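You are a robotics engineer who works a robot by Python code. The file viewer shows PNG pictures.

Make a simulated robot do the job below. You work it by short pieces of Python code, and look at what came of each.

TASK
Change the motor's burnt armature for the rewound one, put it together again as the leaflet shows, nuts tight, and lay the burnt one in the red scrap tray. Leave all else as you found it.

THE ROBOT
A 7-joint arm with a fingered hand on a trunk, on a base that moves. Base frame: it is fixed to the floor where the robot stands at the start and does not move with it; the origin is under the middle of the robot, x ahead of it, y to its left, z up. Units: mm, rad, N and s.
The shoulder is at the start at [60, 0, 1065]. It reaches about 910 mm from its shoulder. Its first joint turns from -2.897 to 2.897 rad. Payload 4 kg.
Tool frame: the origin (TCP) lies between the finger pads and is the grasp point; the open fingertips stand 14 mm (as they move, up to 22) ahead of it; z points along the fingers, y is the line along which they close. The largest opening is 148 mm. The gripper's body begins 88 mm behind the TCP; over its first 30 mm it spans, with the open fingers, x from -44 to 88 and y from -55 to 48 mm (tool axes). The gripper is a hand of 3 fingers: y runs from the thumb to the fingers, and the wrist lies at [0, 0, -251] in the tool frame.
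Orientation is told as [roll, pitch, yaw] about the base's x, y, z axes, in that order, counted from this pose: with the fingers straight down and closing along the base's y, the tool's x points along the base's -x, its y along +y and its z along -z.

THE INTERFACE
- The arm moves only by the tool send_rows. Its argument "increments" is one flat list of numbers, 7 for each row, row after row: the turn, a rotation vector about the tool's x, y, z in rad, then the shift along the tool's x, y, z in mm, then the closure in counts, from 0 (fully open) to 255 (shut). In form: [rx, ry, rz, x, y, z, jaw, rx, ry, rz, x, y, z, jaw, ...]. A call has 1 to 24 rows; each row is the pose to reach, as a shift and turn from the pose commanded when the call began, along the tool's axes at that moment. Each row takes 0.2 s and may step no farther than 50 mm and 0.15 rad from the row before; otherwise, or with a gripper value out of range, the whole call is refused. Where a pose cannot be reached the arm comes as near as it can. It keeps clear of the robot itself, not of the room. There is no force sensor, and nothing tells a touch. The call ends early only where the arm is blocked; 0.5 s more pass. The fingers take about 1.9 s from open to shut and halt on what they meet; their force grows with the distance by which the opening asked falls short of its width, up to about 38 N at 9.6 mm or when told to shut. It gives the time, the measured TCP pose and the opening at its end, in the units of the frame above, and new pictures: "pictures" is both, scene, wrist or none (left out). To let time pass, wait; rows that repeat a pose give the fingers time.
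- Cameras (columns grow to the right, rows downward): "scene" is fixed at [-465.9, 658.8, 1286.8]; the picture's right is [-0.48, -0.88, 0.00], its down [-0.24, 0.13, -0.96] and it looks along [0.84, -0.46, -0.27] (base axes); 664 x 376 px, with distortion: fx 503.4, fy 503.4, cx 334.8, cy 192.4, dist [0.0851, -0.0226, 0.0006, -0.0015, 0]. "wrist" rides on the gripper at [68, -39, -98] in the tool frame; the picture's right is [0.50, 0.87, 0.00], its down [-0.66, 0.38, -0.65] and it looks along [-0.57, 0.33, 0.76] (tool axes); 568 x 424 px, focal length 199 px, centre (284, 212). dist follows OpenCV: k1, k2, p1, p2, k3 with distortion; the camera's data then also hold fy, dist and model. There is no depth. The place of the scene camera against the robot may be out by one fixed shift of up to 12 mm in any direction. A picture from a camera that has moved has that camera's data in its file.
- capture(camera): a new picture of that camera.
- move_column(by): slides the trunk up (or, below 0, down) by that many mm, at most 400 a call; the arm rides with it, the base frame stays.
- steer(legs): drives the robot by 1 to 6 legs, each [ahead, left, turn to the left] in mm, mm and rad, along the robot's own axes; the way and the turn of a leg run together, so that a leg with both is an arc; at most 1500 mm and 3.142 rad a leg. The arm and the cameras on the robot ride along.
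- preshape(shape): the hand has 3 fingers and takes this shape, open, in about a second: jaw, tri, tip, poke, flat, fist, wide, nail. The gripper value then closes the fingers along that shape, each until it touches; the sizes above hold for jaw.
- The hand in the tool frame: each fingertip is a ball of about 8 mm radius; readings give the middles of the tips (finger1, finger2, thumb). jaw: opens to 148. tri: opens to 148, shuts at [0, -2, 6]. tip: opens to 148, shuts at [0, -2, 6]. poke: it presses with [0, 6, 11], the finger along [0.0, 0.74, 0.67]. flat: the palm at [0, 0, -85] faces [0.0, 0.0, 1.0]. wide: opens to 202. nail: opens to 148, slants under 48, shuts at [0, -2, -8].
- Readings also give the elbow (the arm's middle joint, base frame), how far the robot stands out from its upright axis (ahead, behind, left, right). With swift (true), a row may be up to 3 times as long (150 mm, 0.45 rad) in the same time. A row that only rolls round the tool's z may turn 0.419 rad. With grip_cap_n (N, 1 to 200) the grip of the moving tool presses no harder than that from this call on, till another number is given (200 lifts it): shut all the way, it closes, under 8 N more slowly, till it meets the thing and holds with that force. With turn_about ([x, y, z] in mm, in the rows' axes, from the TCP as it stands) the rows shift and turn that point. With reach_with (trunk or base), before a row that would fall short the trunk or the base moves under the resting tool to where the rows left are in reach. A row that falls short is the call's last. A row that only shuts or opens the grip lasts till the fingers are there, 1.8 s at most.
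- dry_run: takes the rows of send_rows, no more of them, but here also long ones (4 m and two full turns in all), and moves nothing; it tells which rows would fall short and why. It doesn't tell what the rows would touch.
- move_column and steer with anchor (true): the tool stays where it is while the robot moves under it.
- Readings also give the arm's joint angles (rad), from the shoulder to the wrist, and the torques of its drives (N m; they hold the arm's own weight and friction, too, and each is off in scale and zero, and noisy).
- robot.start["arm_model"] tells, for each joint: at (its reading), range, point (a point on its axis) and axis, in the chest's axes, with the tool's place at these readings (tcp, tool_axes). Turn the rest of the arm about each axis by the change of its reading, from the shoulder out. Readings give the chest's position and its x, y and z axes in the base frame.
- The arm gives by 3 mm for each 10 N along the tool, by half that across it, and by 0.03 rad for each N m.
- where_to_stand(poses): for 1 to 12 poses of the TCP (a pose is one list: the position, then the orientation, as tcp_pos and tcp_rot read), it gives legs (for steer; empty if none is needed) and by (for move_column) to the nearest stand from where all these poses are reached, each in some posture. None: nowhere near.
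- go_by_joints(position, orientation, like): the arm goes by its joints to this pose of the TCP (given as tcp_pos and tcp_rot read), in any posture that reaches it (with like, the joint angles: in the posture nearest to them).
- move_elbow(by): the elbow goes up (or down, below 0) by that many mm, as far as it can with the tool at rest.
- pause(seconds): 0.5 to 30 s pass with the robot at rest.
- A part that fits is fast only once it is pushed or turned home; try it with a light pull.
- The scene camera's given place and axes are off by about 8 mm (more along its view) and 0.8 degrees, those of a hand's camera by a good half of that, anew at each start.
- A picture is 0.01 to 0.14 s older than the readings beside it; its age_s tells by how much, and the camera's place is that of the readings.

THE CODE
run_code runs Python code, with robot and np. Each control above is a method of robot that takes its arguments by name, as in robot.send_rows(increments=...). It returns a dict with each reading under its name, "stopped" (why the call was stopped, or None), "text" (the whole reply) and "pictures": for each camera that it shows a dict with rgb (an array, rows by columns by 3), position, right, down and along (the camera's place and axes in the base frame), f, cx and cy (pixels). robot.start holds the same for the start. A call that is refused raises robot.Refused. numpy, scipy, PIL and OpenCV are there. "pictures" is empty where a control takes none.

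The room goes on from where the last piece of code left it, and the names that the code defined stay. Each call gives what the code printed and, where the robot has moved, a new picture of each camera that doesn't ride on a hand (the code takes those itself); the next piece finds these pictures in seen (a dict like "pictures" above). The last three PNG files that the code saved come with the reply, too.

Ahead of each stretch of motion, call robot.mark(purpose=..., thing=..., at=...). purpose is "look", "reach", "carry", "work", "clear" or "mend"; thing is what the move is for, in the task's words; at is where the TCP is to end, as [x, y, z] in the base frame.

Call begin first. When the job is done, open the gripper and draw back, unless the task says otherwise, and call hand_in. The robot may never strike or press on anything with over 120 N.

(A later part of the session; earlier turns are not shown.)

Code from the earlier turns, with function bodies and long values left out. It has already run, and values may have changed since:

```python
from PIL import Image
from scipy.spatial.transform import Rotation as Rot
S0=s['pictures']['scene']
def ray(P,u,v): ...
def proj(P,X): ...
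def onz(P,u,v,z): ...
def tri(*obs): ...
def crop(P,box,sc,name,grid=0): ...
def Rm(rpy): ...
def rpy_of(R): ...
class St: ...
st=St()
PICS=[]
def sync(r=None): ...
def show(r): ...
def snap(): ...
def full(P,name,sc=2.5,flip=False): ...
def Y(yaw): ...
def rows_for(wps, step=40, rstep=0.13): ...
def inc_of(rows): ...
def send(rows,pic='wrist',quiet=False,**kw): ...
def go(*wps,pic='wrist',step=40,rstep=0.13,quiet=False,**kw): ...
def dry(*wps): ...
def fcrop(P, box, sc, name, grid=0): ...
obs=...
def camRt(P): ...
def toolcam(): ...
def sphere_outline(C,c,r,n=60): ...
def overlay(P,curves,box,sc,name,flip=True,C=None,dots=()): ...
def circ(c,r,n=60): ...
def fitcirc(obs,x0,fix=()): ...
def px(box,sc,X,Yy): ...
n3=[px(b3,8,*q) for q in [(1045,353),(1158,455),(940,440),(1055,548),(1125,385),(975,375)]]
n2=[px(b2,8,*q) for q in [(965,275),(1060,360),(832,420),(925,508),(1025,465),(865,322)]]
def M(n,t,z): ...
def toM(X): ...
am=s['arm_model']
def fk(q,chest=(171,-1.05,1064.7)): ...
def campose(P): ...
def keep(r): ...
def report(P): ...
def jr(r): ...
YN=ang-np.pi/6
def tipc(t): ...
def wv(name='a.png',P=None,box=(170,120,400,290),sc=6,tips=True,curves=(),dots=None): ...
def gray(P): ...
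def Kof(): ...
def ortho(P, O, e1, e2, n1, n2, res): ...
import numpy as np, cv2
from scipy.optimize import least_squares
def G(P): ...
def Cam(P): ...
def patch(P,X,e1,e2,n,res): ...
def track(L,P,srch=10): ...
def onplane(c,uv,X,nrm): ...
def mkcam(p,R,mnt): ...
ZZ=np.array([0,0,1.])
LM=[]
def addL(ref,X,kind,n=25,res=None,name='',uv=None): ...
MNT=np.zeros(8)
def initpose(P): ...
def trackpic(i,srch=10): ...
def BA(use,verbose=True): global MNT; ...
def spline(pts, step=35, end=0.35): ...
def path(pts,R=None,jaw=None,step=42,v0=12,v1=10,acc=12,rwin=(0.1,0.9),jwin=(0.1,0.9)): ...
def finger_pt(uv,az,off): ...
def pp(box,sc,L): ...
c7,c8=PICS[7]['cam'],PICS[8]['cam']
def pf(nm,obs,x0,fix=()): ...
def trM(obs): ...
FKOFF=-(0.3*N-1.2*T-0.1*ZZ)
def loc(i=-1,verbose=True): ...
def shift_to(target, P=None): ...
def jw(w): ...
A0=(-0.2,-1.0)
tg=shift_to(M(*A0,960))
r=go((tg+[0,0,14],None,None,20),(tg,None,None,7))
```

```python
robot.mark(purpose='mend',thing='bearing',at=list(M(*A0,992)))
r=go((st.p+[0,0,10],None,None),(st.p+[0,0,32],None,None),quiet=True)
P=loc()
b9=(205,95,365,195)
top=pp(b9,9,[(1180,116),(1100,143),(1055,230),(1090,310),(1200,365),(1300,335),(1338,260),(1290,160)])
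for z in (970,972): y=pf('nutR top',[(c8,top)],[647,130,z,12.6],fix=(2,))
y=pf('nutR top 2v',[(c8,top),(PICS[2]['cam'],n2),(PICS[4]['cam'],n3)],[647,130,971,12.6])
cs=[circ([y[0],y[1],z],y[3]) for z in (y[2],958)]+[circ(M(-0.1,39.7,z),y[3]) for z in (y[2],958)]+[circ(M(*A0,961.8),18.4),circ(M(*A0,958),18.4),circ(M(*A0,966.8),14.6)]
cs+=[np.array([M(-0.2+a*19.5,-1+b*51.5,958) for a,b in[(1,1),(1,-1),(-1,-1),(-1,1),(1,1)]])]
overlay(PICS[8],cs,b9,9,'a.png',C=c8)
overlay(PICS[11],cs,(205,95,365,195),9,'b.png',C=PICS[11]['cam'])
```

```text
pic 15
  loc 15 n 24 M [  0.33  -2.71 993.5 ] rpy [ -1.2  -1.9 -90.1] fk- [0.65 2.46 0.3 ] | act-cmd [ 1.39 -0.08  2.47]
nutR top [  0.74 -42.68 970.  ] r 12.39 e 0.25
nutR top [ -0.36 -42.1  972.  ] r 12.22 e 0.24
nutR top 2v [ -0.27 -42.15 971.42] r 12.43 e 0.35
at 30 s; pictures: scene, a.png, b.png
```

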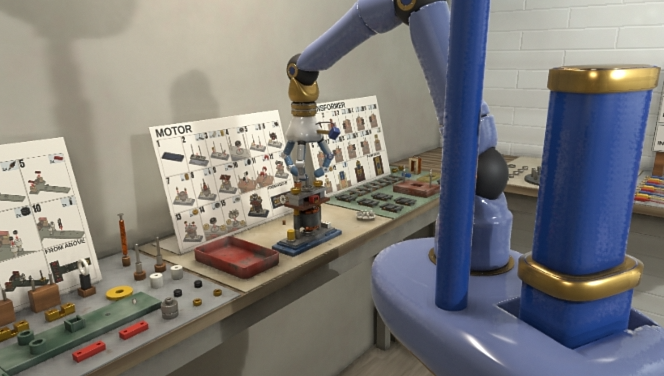

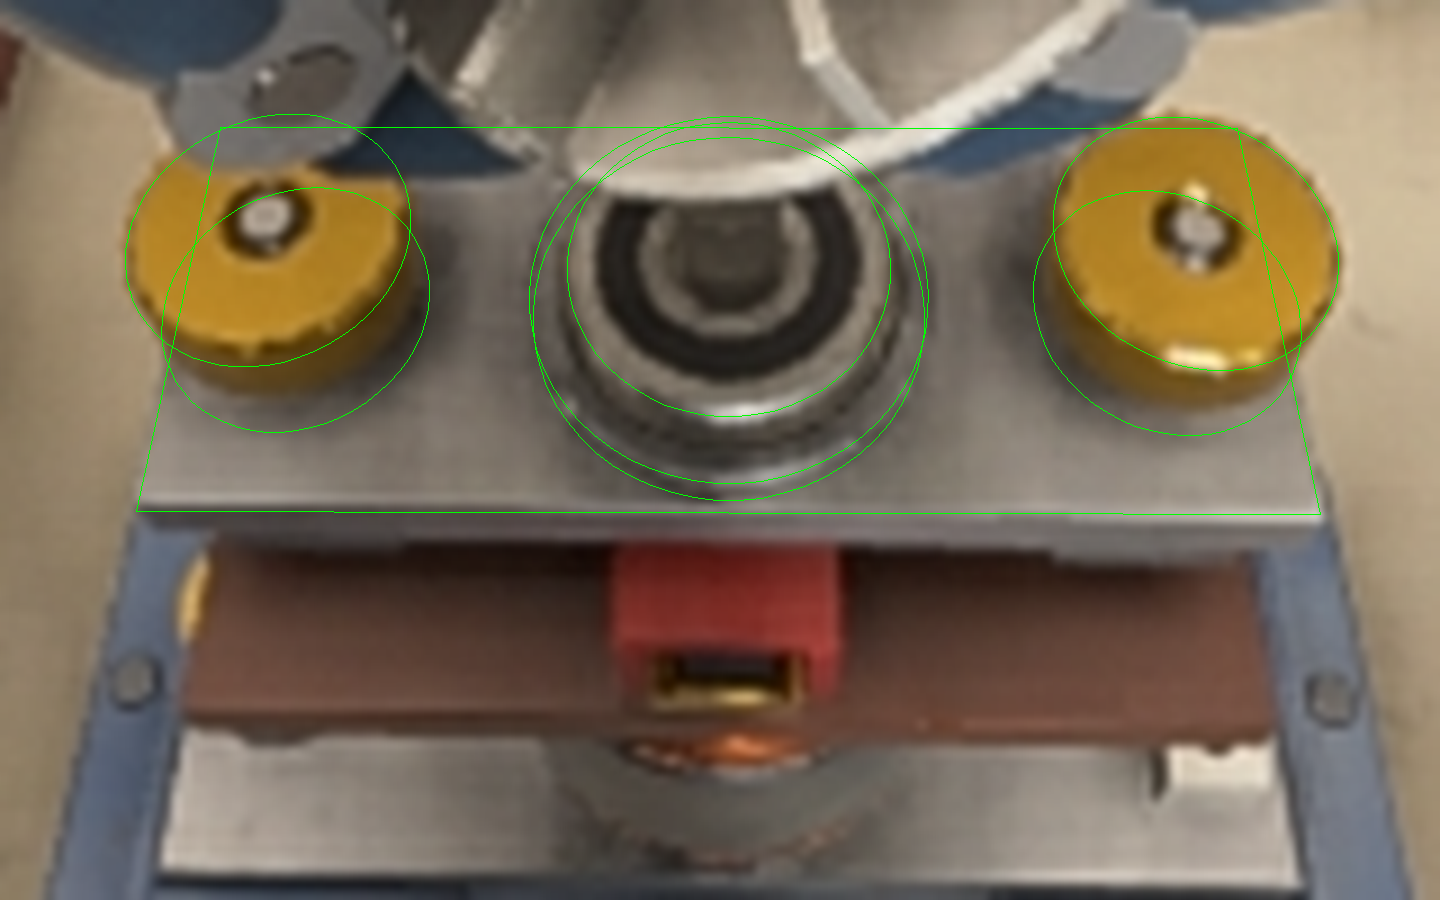

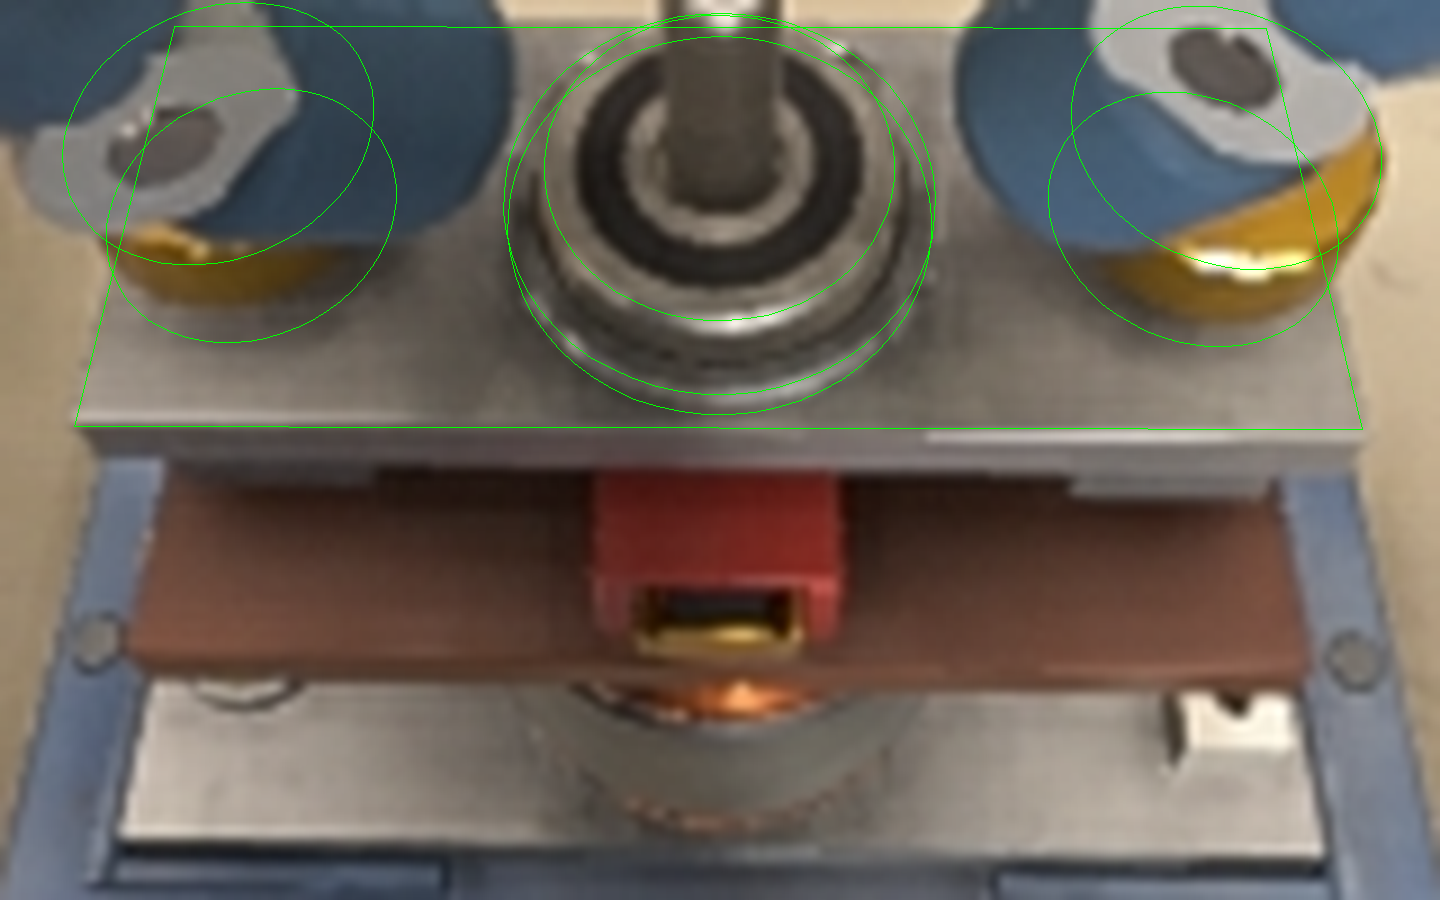

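```python
_fk=fk
def fk(q,chest=None): return _fk(q,(171,-1.05,1064.7 if chest is None else chest[2]))
for i in (11,12,13,15): print(i,toM(fk(PICS[i]['q'],PICS[i]['chest'])[0]+FKOFF)-toM(PICS[i]['bp']),PICS[i]['chest'])
def YD(d): return Y(YN+np.radians(d))
NR=(-0.25,-42.1);NL=(-0.1,39.7)
robot.mark(purpose='reach',thing='right nut',at=list(M(*NR,973)))
r=robot.preshape(shape='tip');keep(r);st.jaw=0
r=send(path([shift_to(M(*NR,992))],R=YD(3),jaw=jw(70),step=14,jwin=(0,1))+[(shift_to(M(*NR,989)),YD(3),jw(50)),(shift_to(M(*NR,986)),YD(3),jw(35)),(shift_to(M(*NR,986)),YD(3),jw(35))])
P=loc();wv()
```

```text
11 [ 0.24  0.79 -0.69] [170.9, -1.1, 1064.5]
12 [ 0.03  0.25 -0.19] [170.7, -1.1, 1064.9]
13 [ 0.37  0.72 -0.02] [171.0, -1.1, 1064.9]
15 [0.46 0.62 0.3 ] [170.4, 0.7, 1064.5]
  pic 16
t 33.2 pos [647.4, 130.0, 984.9] rot [0.001, 0.001, -0.043] w 53.1 stop None
  tips [[26.3, 15.2, 6.1], [-27.1, 16.2, 7.0], [0.1, -41.0, 5.8]] q [-0.311, 0.326, -0.014, 1.791, 0.005, 1.026, -1.234]
  tq [0.09, -14.18, -0.01, -4.8, 0.0, 0.03, 0.01] chest [170.2, 0.6, 1064.6]
  cmd [645.87 128.44 983.53] [ 0.    0.   -0.04] err [1.53 1.56 1.37]
  loc 16 n 22 M [  0.57 -42.58 985.12] rpy [ -0.3   0.5 -42.4] fk- [-0.01  0.01 -0.5 ] | act-cmd [ 2.21 -0.56  1.59]
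at 33 s; pictures: scene, a.png
```

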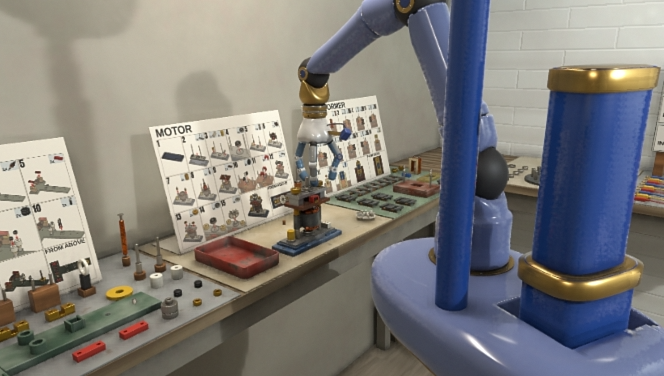

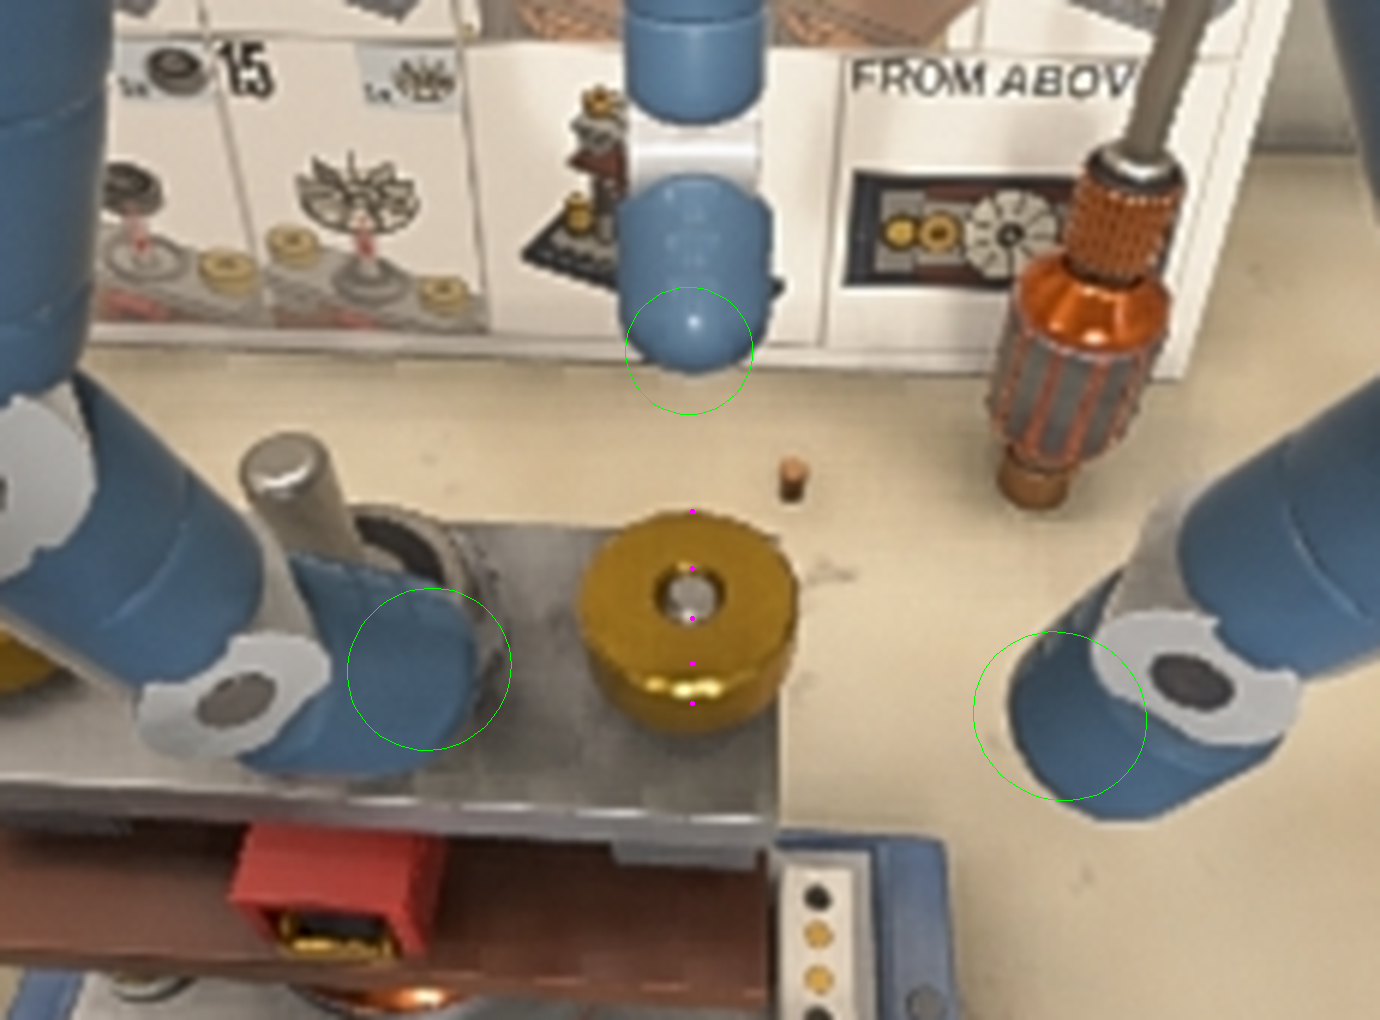

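```python
tg=shift_to(M(*NR,972.5))
r=go((None,None,None),(tg,None,None,7),(None,None,jw(19)),(None,None,None),grip_cap_n=15)
P=loc();wv()
```

```text
pic 17
t 35.7 pos [646.7, 129.2, 972.8] rot [0.001, 0.001, -0.044] w 26.8 stop None
  tips [[15.6, 9.8, 3.4], [-14.8, 7.5, 5.4], [0.0, -19.4, 5.0]] q [-0.311, 0.339, -0.012, 1.813, 0.007, 0.99, -1.232]
  tq [-0.6, -13.74, 0.67, -4.71, 0.25, -0.16, 0.0] chest [170.1, 0.4, 1064.6]
  cmd [644.92 128.53 970.91] [ 0.    0.   -0.04] err [1.78 0.67 1.89]
  loc 17 n 18 M [ -0.48 -42.22 972.7 ] rpy [  1.1   0.6 -43.1] fk- [ 0.48  0.97 -0.21] | act-cmd [ 1.97 -0.67  1.79]
at 36 s; pictures: scene, a.png
```

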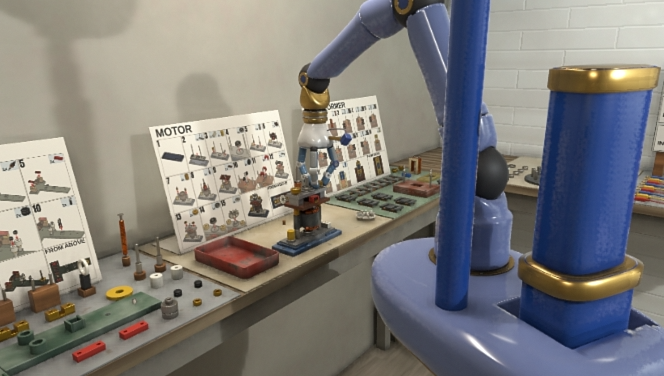

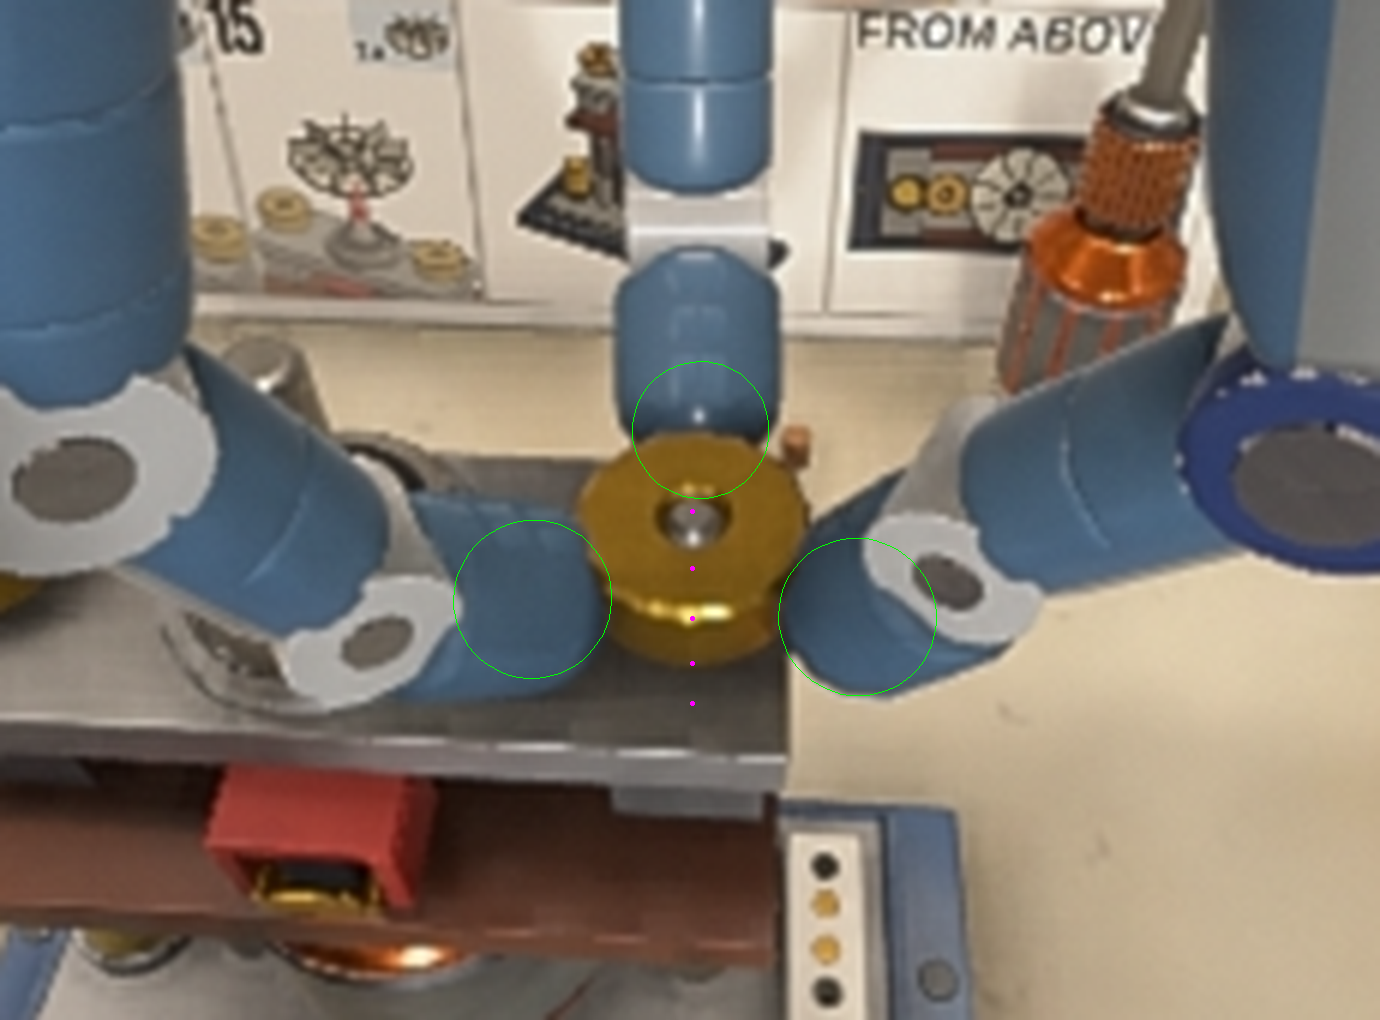

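```python
robot.mark(purpose='work',thing='right nut',at=list(M(*NR,973)))
r=go((None,YD(12),None),(None,YD(57),None))
P=loc();wv()
```

```text
pic 18
t 36.8 pos [644.7, 131.3, 972.1] rot [0.003, 0.002, 0.906] w 25.1 stop None
  tips [[14.6, 12.2, 3.3], [-13.3, 5.6, 3.4], [0.4, -16.2, 3.8]] q [-0.164, 0.342, 0.169, 1.815, -0.065, 0.993, -2.117]
  tq [0.68, -13.81, -0.16, -5.48, -0.55, -0.86, -0.11] chest [169.6, 1.1, 1064.9]
  cmd [644.92 128.53 970.91] [0.  0.  0.9] err [-0.22  2.77  1.19]
  loc 18 n 19 M [  0.14 -44.4  972.5 ] rpy [  2.5   1.3 899.6] fk- [-1.13  4.06  0.11] | act-cmd [ 2.6  -2.86  1.59]
at 37 s; pictures: scene, a.png
```

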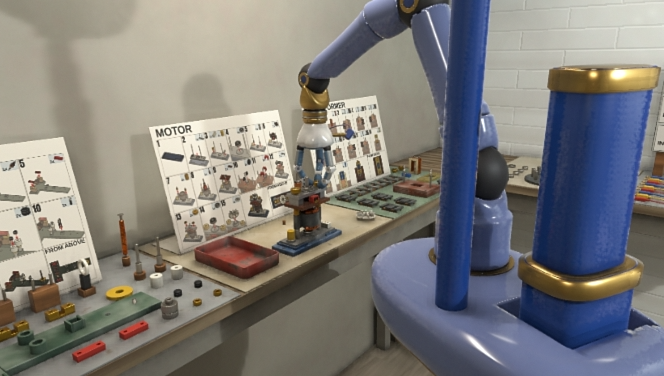

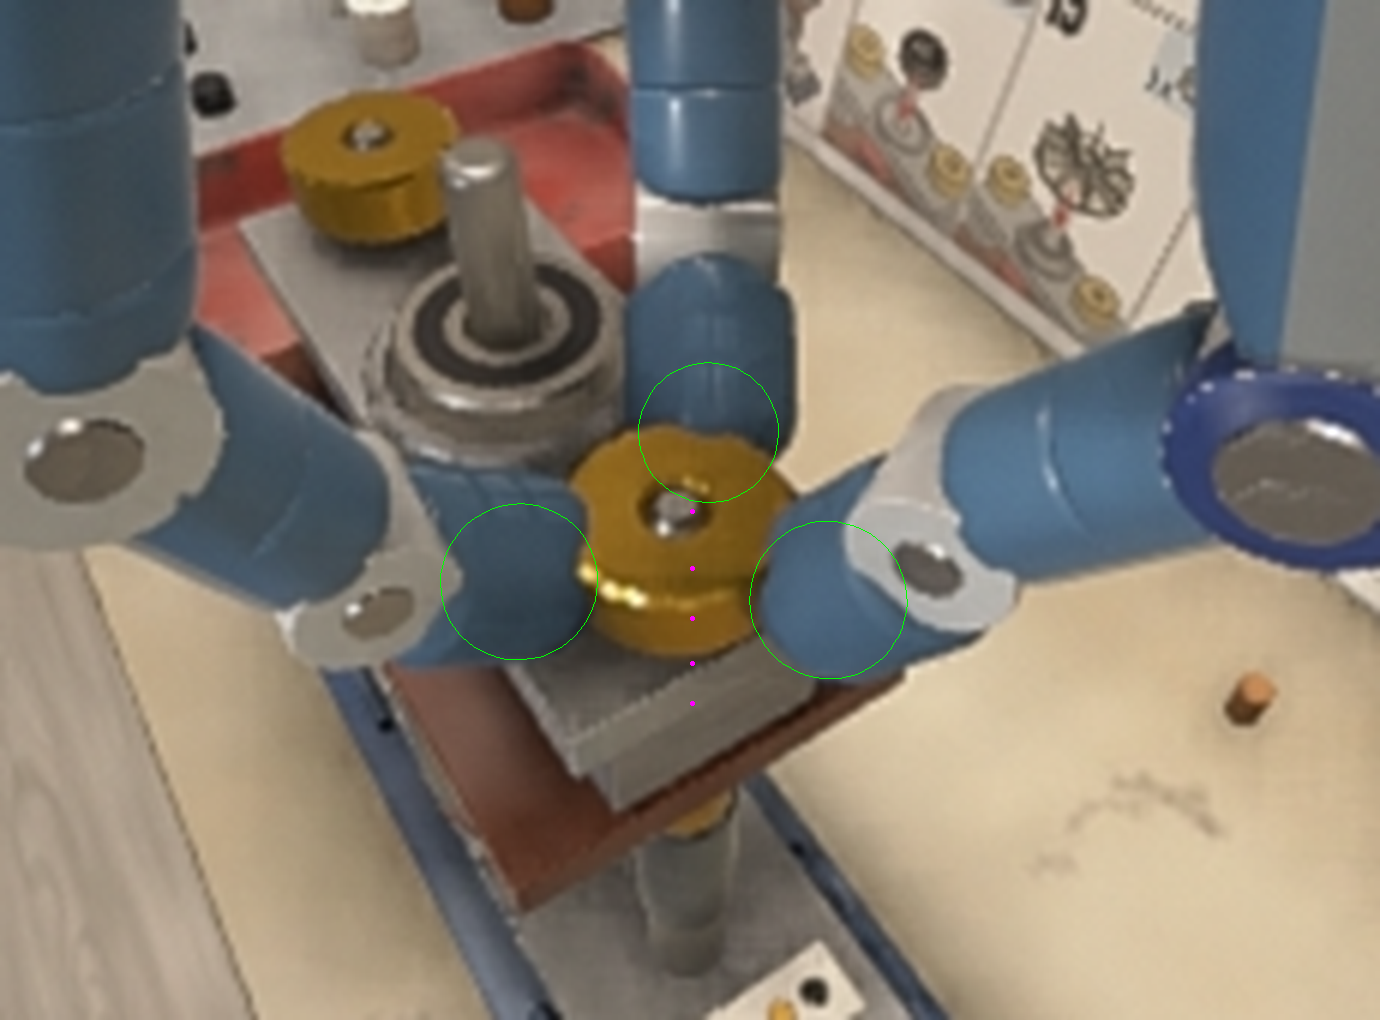

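```python
def rest():
    P=snap();l=st.last;P['q']=l['joint angles'];P['chest']=l['chest position'];P['cmd']=(st.p.copy(),st.R.copy());return P
P=rest();report(P);loc();report(PICS[18])
USE=[0,1,2,4,5,8,11,13,15,16,17,19]
BA(USE)
fcrop(PICS[17],(240,160,330,230),14,'a.png');fcrop(PICS[19],(240,160,330,230),14,'b.png');full(PICS[19],'c.png',flip=True)
```

```text
pic 19
  M: read [ -1.51 -38.93 972.1 ] [  3.   2. 906.] cam [ -1.03 -39.27 971.93] [  4.   0. 905.] fk [ -0.69 -41.55 972.51] [  3.   1. 905.]
  loc 19 n 19 M [  0.12 -44.39 972.5 ] rpy [  2.5   1.3 899.6] fk- [-1.11  4.05  0.11] | act-cmd [ 2.58 -2.85  1.59]
  M: read [ -1.51 -38.93 972.1 ] [  3.   2. 906.] cam [ -1.03 -39.27 971.93] [  4.   0. 905.] fk [ -0.69 -41.55 972.51] [  3.   1. 905.]
mnt [ 5.36 -1.49  0.  ] [-1.59 -4.65  0.57] [-0.44  0.11] sd [0.72 0.72 2.19] [1.56 1.63 1.7 ] med 0.09 n 303 mat z 822.4
0 23 0.1 [-381.53 -186.68 1112.43] [ 0.2 -0.1  0.9] cam- [0.28 0.5  0.07] read- [ 0.18 -0.38  0.27] fk- [154.54 -72.79   1.07]
1 29 0.13 [-227.92 -257.54 1112.81] [-0.7 -1.  -0.4] cam- [-0.82 -0.81  0.34] read- [ 0.46  1.13 -0.11] fk- [ 0.92 -1.93 -0.41]
2 33 0.11 [  21.66  -97.78 1061.4 ] [  0.    3.2 -96.6] cam- [1.24 0.07 0.42] read- [-0.2   0.85  0.4 ] fk- [ 0.84 -1.44 -0.39]
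4 34 0.1 [ -16.35   -8.66 1034.28] [ -0.8  -1.  -98.4] cam- [-0.32  0.01 -0.73] read- [-0.36 -0.16  0.72] fk- [ 0.43 -0.94  0.14]
5 27 0.08 [  2.08   0.42 997.39] [ -1.7   0.8 -89.5] cam- [-0.01 -0.66  1.03] read- [ 0.56  0.78 -0.89] fk- [ 0.58 -1.38  0.29]
8 21 0.09 [  -0.33   -0.13 1015.85] [ -0.8   0.6 -89.8] cam- [-0.44 -1.18  0.45] read- [ 0.22  0.62 -0.15] fk- [-0.08 -1.31 -0.39]
11 25 0.08 [ -0.8   -0.92 998.89] [ -1.5  -0.7 -89.9] cam- [-0.81 -0.16 -1.12] read- [-1.17  0.94 -0.69] fk- [ 0.61 -0.6  -0.56]
13 24 0.08 [ -0.18   0.5  990.56] [ -1.1  -0.3 -89.8] cam- [-1.19  0.06  0.29] read- [0.3  1.21 0.64] fk- [ 0.73 -0.74  0.16]
15 24 0.08 [  0.05  -2.56 993.19] [ -0.6  -1.8 -90. ] cam- [ 0.23 -2.01 -0.92] read- [2.4  0.   0.21] fk- [ 1.03 -0.72  0.51]
16 24 0.07 [  0.56 -42.17 984.86] [ -0.1   0.9 -41.9] cam- [ 0.04 -0.18  0.29] read- [-0.16  0.93  0.04] fk- [ 0.31 -1.6  -0.34]
17 19 0.09 [ -0.53 -41.87 972.34] [  1.3   0.6 -42.5] cam- [ 0.7   0.86 -0.24] read- [-0.04  0.2   0.46] fk- [ 0.83 -0.57  0.05]
19 20 0.18 [ -1.11 -39.53 972.2 ] [  4.3   1.  901.2] cam- [ 0.08  0.25 -0.27] read- [-0.4   0.59 -0.1 ] fk- [ 0.42 -2.02  0.31]
at 37 s; pictures: a.png, b.png, c.png
```

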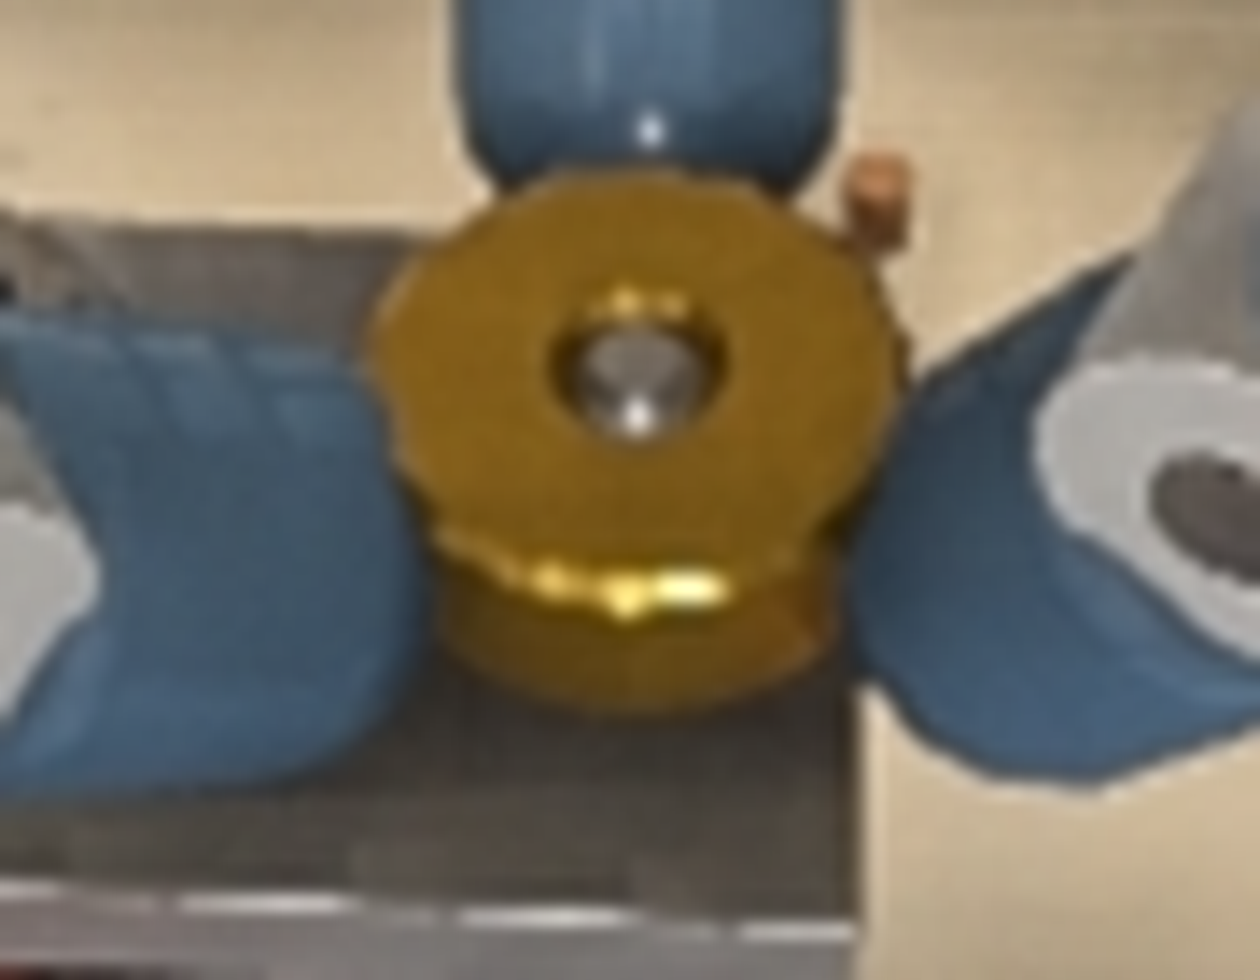

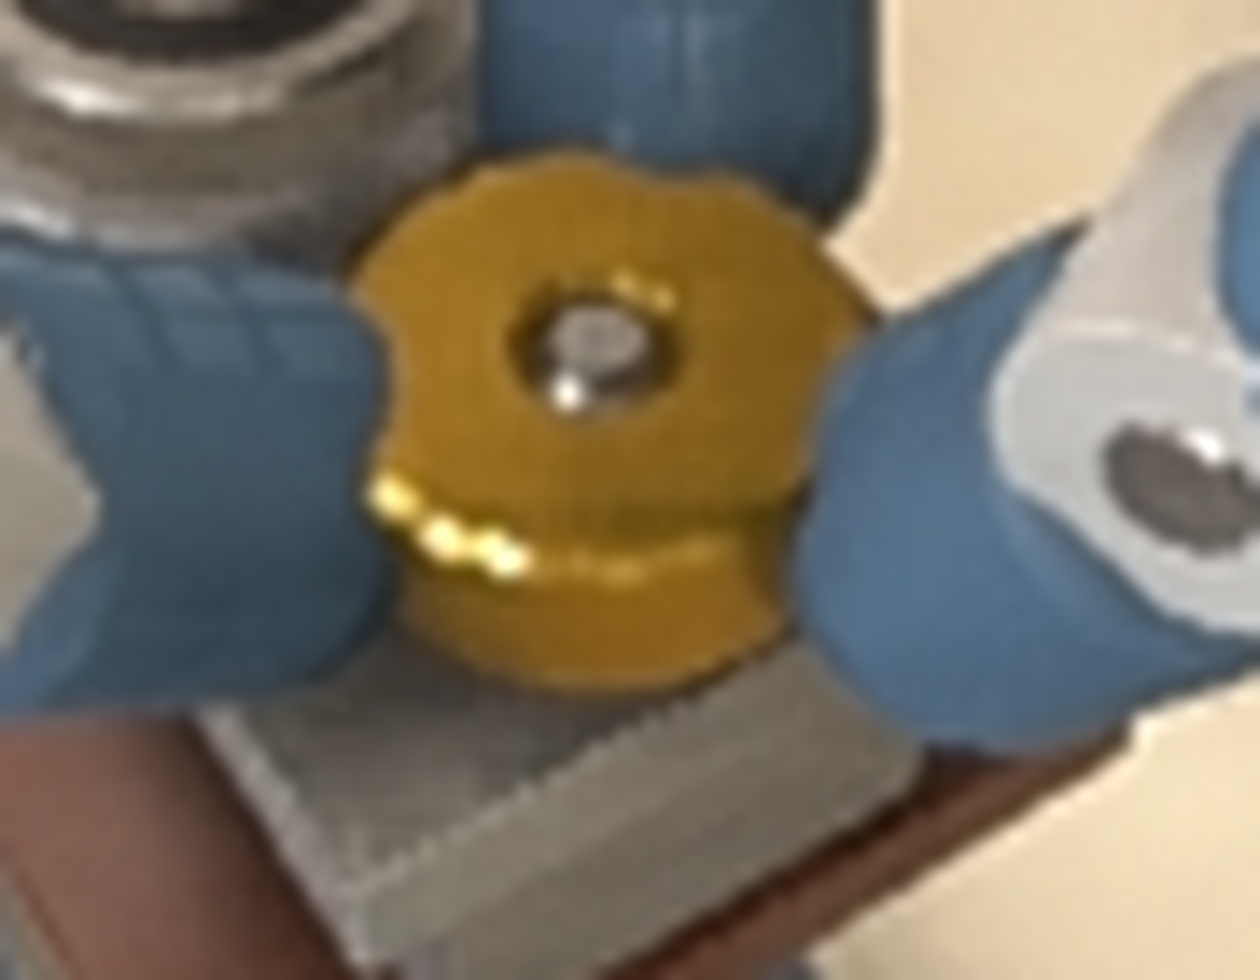

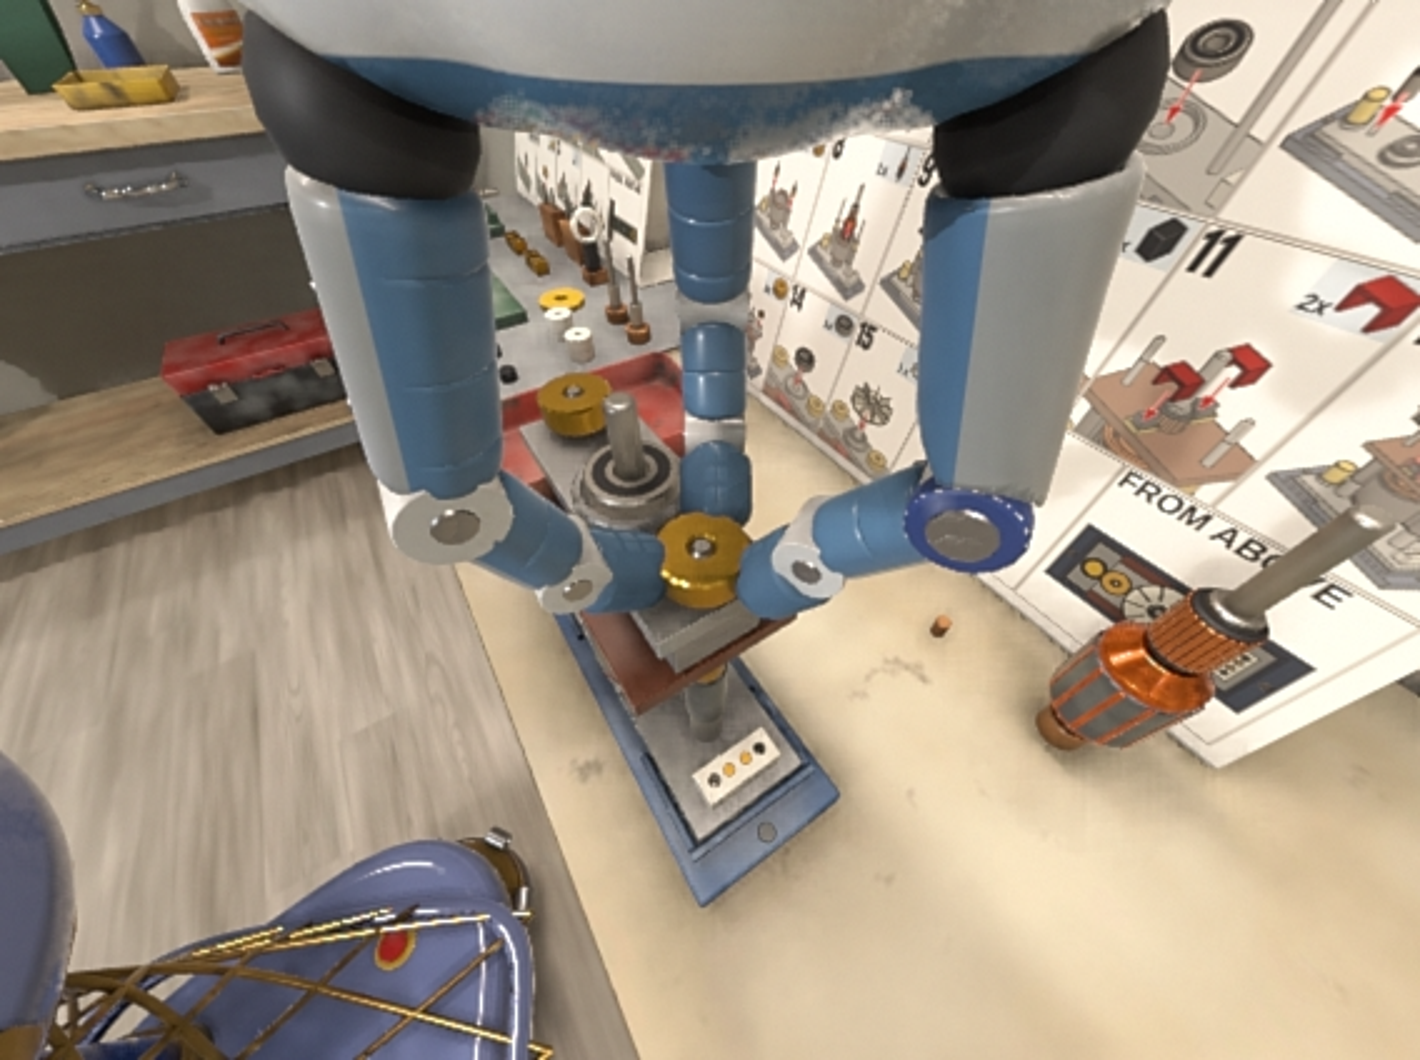

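```python
def TC(m=None): return mkcam(np.zeros(3),np.eye(3),MNT if m is None else m)
def tipedge(P,tip,dirdown):
    # sample silhouette round the tip's cap
    Cc=TC(np.r_[3,-1,-3,MNT[3:]]);c=proj(Cc,tip);rad=np.linalg.norm(proj(Cc,sphere_outline(Cc,tip,8))-c,axis=1).mean()
    d=proj(Cc,tip+dirdown*5)-c;a0=np.arctan2(d[1],d[0])
    im=P['rgb'].astype(np.float32);B=(im[...,2]-im[...,0])/(im.sum(2)+30)*3
    out=[]
    for a in a0+np.radians(np.arange(-60,61,15)):
        rr=np.arange(rad*0.45,rad*1.6,0.1);uv=(c+np.outer(rr,[np.cos(a),np.sin(a)])).astype(np.float32)
        v=cv2.remap(B,uv[None,:,0],uv[None,:,1],cv2.INTER_LINEAR)[0]
        hi=v[:5].mean();lo=v.min()
        if hi-lo<0.25: continue
        k=np.argmax(v<(hi+max(lo,-0.15))/2);out.append(uv[k])
    return np.array(out)
data=[]
for i,rr,zz,th in [(2,82,6.1,-19),(1,82,6.1,-19),(4,59.1,6.3,9),(10,45.9,5.2,22),(9,16.3,6,40),(11,26.5,5.8,33),(13,26.4,-8,68)]:
    P=PICS[i]
    for k,az in enumerate((30,150,270)):
        e=np.array([np.cos(np.radians(az)),np.sin(np.radians(az)),0]);tip=np.array(P['tips'][k]) if i in(2,1,4,13) else e*rr+ZZ*zz
        dd=ZZ*np.cos(np.radians(th))-e*np.sin(np.radians(th))
        E=tipedge(P,tip,dd)
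        if len(E): data.append((i,k,tip,E))
def sres(x,fixxy=False):
    m=np.r_[x[:3],MNT[3:]];Cc=TC(m);o=[]
    for i,k,tip,E in data:
        for u,v in E:
            oo,d=ray(Cc,u,v);o.append(np.linalg.norm(np.cross(tip-oo,d))-x[3])
    return np.array(o)
o=least_squares(sres,[0,0,0,8],loss='soft_l1',f_scale=0.4);print(o.x,np.median(abs(o.fun)),np.sqrt(np.diag(np.linalg.inv(o.jac.T@o.jac)))*0.5)
o2=least_squares(lambda x:sres(np.r_[MNT[:2],x]),[0,8],loss='soft_l1',f_scale=0.4);print(o2.x,np.median(abs(o2.fun)))
Cc=TC(np.r_[o.x[:3],MNT[3:]]);ims=[]
for i in (2,4,10,9,11,13):
    dd=[x for x in data if x[0]==i]
    dots=[ray(Cc,u,v)[0]+ray(Cc,u,v)[1]*100 for x in dd for u,v in x[3]]
    overlay(PICS[i],[sphere_outline(Cc,x[2],o.x[3]) for x in dd],(110,110,460,290),2.2,'t.png',C=Cc,dots=dots);ims.append(np.array(Image.open('t.png')))
Image.fromarray(np.vstack([np.hstack(ims[0:2]),np.hstack(ims[2:4]),np.hstack(ims[4:6])])).save('a.png')
```

```text
[ 0.86 -0.52  2.4   8.18] 0.43191643711020644 [0.24 0.16 0.34 0.12]
[-0.7   8.72] 1.0370138893916252
at 37 s; pictures: t.png, a.png
```

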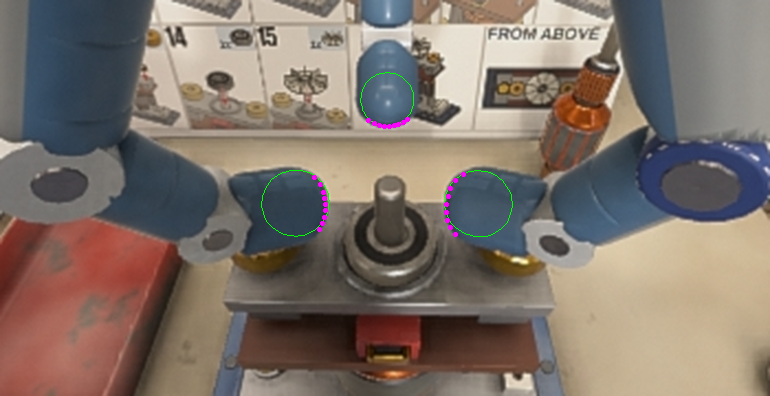

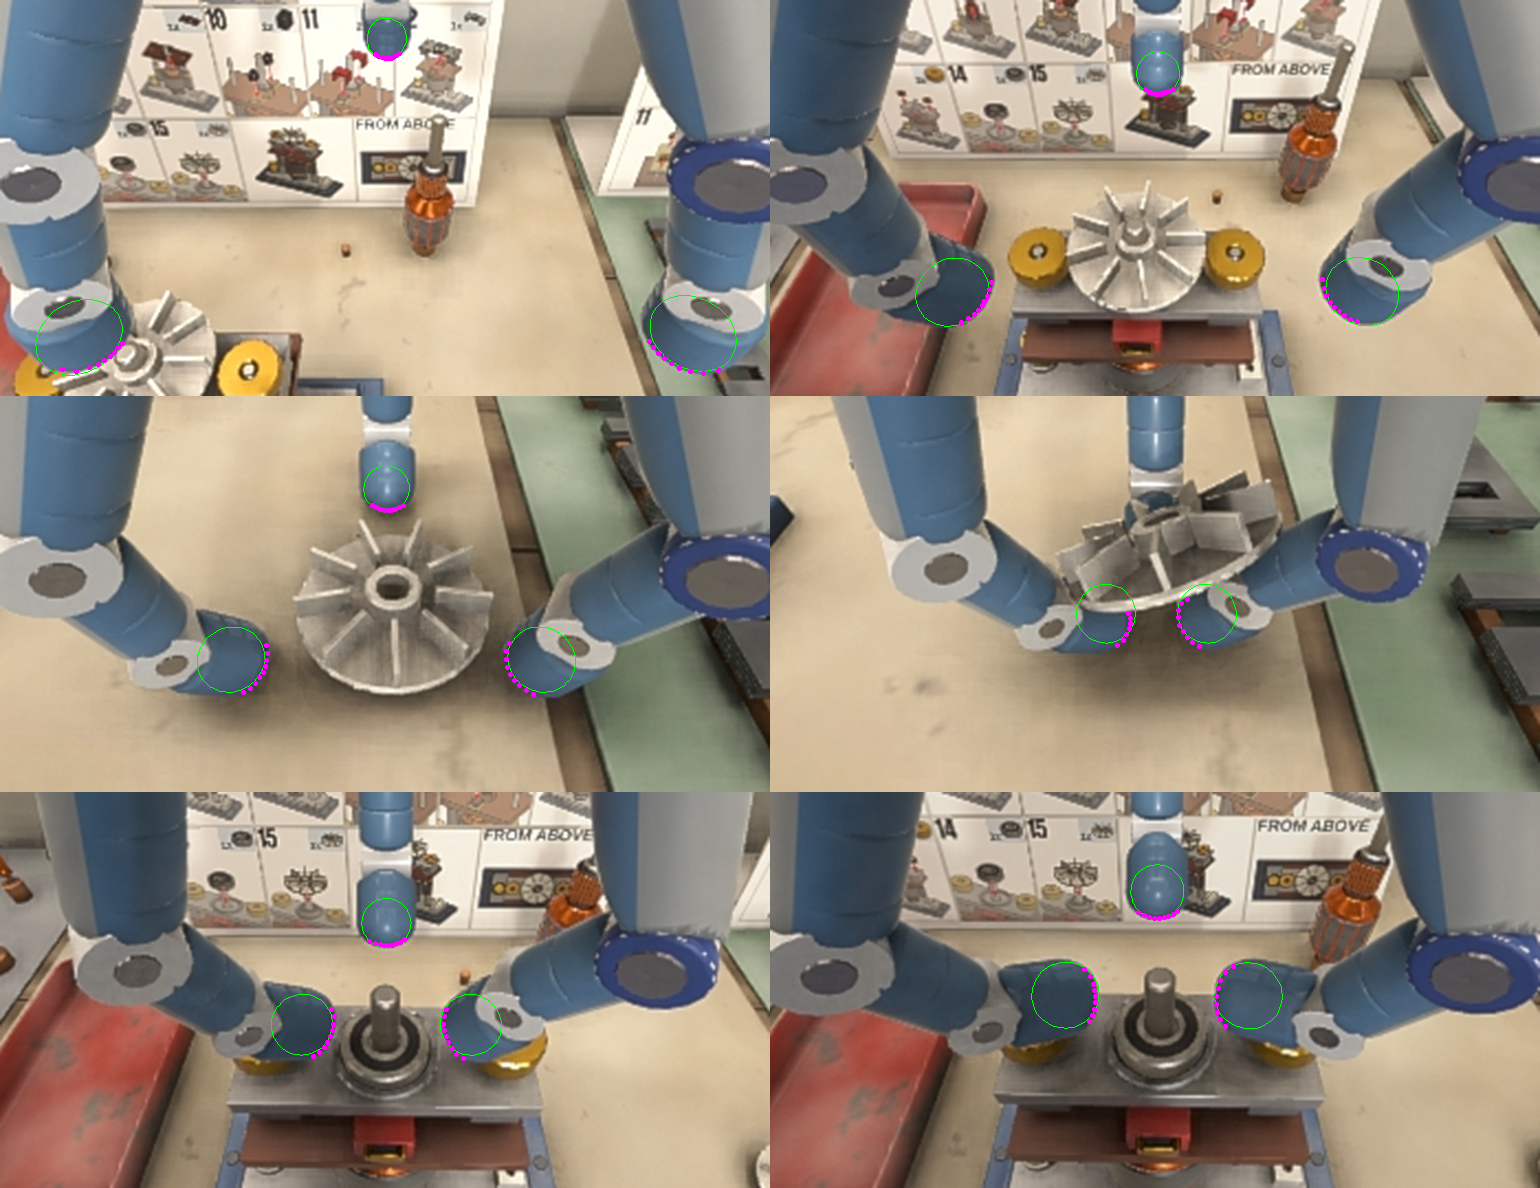

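```python
SC=robot.capture(camera='scene')['pictures']['scene']
def scene_avg(n=8):
    a=[robot.capture(camera='scene')['pictures']['scene'] for _ in range(n)];P=dict(a[0]);P['rgb']=np.mean([x['rgb'] for x in a],0).astype(np.uint8);return P
SC=scene_avg()
# localise the scene camera on the leaflet landmarks + motor points
def patchS(P,X,e1,e2,n,res):
    a=(np.arange(n)-(n-1)/2)*res;ii,jj=np.meshgrid(a,a);Q=X+ii[...,None]*e1+jj[...,None]*e2
    uv=proj(P,Q.reshape(-1,3)).reshape(n,n,2).astype(np.float32);return cv2.remap(G(P),uv[...,0],uv[...,1],cv2.INTER_CUBIC)
So=dict(S0);XS=[];US=[]
for L in LM:
    if L['kind']!='leaf' or not L.get('ok'): continue
    ref=PICS[L['ref']];X=onplane(Cam(ref),L['uv'],L['X'],L['nrm']);a=patch(ref,X,*L['e'],25,1.5)
    if a is None: continue
    b=patchS(So,X,*L['e'],25+60,1.5);m=cv2.matchTemplate(b,cv2.GaussianBlur(a,(0,0),1),cv2.TM_CCOEFF_NORMED);j,i=np.unravel_index(m.argmax(),m.shape)
    uv=proj(So,X+(i-30)*1.5*L['e'][0]+(j-30)*1.5*L['e'][1])
    if m[j,i]>0.8: XS.append(X);US.append(uv)
XS=np.array(XS);US=np.array(US);d=US-proj(So,XS);md=np.median(d,0);g=np.linalg.norm(d-md,axis=1)<2;print(len(g),g.sum(),md,d[g].std(0))
man=[(trM({2:obs['studR'][2],4:obs['studR'][3],8:obs['studR'][8]})[0],(317.2,181.0)),(trM({2:obs['studL'][2],4:obs['studL'][3],8:obs['studL'][8]})[0],(294.8,187.6)),(trM({2:obs['shaft'][2],4:obs['shaft'][3]})[0],(306.4,176.7)),(trM({2:obs['newtop'][2],4:obs['newtop'][3]})[0],(297.0,165.9)),(trM({2:obs['small'][2],4:obs['small'][3]})[0],(283.5,220.7))]
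for X,uv in man: print(X,np.array(uv)-proj(So,M(*X)))
dd=np.mean([np.array(uv)-proj(So,M(*X)) for X,uv in man[:3]],0)
Sc=dict(SC);Sc['cx']+=dd[0];Sc['cy']+=dd[1]
P=PICS[19];tw=[P['bp']+P['bR']@t for t in P['tips']]
cs=[sphere_outline(Sc,t,8) for t in tw]+[circ(P['bp']+P['bR']@[0,0,-88],46),np.array([P['bp']+P['bR']@[0,0,z] for z in (0,-260)])]
overlay(SC,cs,(280,65,360,205),8,'a.png',flip=False,C=Sc,dots=[P['bp']+P['bR']@[0,0,-251],P['cam']['position']])
```

```text
26 26 [7.06 1.92] [0.39 0.5 ]
[ -5.85 -40.03 972.46] [7.69 1.81]
[ -5.74  41.74 973.52] [7.19 2.03]
[ -6.1    1.18 991.74] [7.7 1.8]
[ 136.88 -127.98  976.85] [6.87 2.04]
[133.91 -61.31 832.17] [7.34 1.58]
at 37 s; pictures: a.png
```

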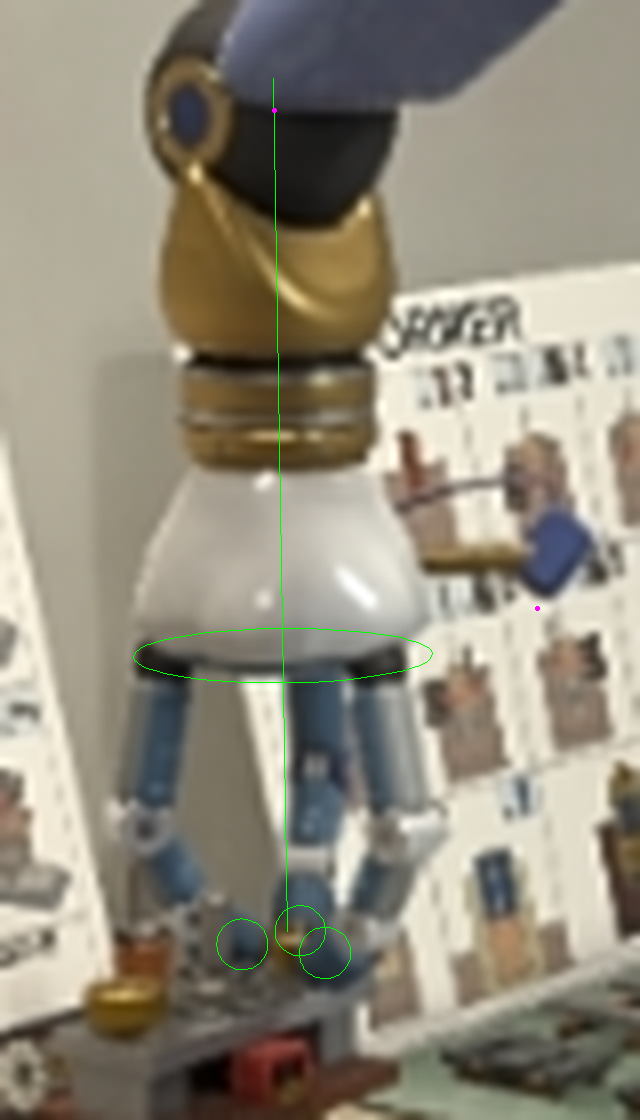

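```python
def fitscene():
    X=np.vstack([XS]+[M(*x) for x,_ in man]);U=np.vstack([US]+[u for _,u in man]);w=np.r_[np.ones(len(XS))/0.5,np.ones(5)/0.25]
    Rs=np.array([S0['right'],S0['down'],S0['along']]).T
    def mk(x):
        R=Rot.from_rotvec(x[3:]).as_matrix()@Rs;c=dict(S0);c.update(position=S0['position']+x[:3],right=R[:,0],down=R[:,1],along=R[:,2]);return c
    o=least_squares(lambda x:np.r_[((proj(mk(x),X)-U)*w[:,None]).ravel(),x[:3]/10,x[3:]/0.01],np.zeros(6),x_scale='jac');print(o.x[:3],o.x[3:]*1000,np.std(o.fun));return mk(o.x)
Sc=fitscene()
def axis6(q):
    Rr=np.eye(3)
    for i in range(5):
        a=np.array(am['axis'][i]);Rr=Rr@Rot.from_rotvec(a/np.linalg.norm(a)*(q[i]-am['at'][i])).as_matrix()
    return Rr@np.array(am['axis'][5])
Wc=P['bp']+P['bR']@[0,0,-251];a6=axis6(P['q'])
overlay(SC,[np.array([Wc-45*a6,Wc+45*a6]),np.array([P['bp']+P['bR']@[0,0,z] for z in (0,-280)])],(290,60,340,130),14,'a.png',flip=False,C=Sc,dots=[Wc+k*a6 for k in range(-40,41,10)])
overlay(SC,[sphere_outline(Sc,t,8) for t in tw]+[circ(M(-5.85,-40,z),12.4) for z in (971,964)],(285,155,340,205),20,'b.png',flip=False,C=Sc)
crop(SC,(285,155,340,205),20,'c.png')
```

```text
[12.06 -1.4   3.89] [ 8.44 -2.32  9.7 ] 0.7203578514500187
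at 37 s; pictures: a.png, b.png, c.png
```

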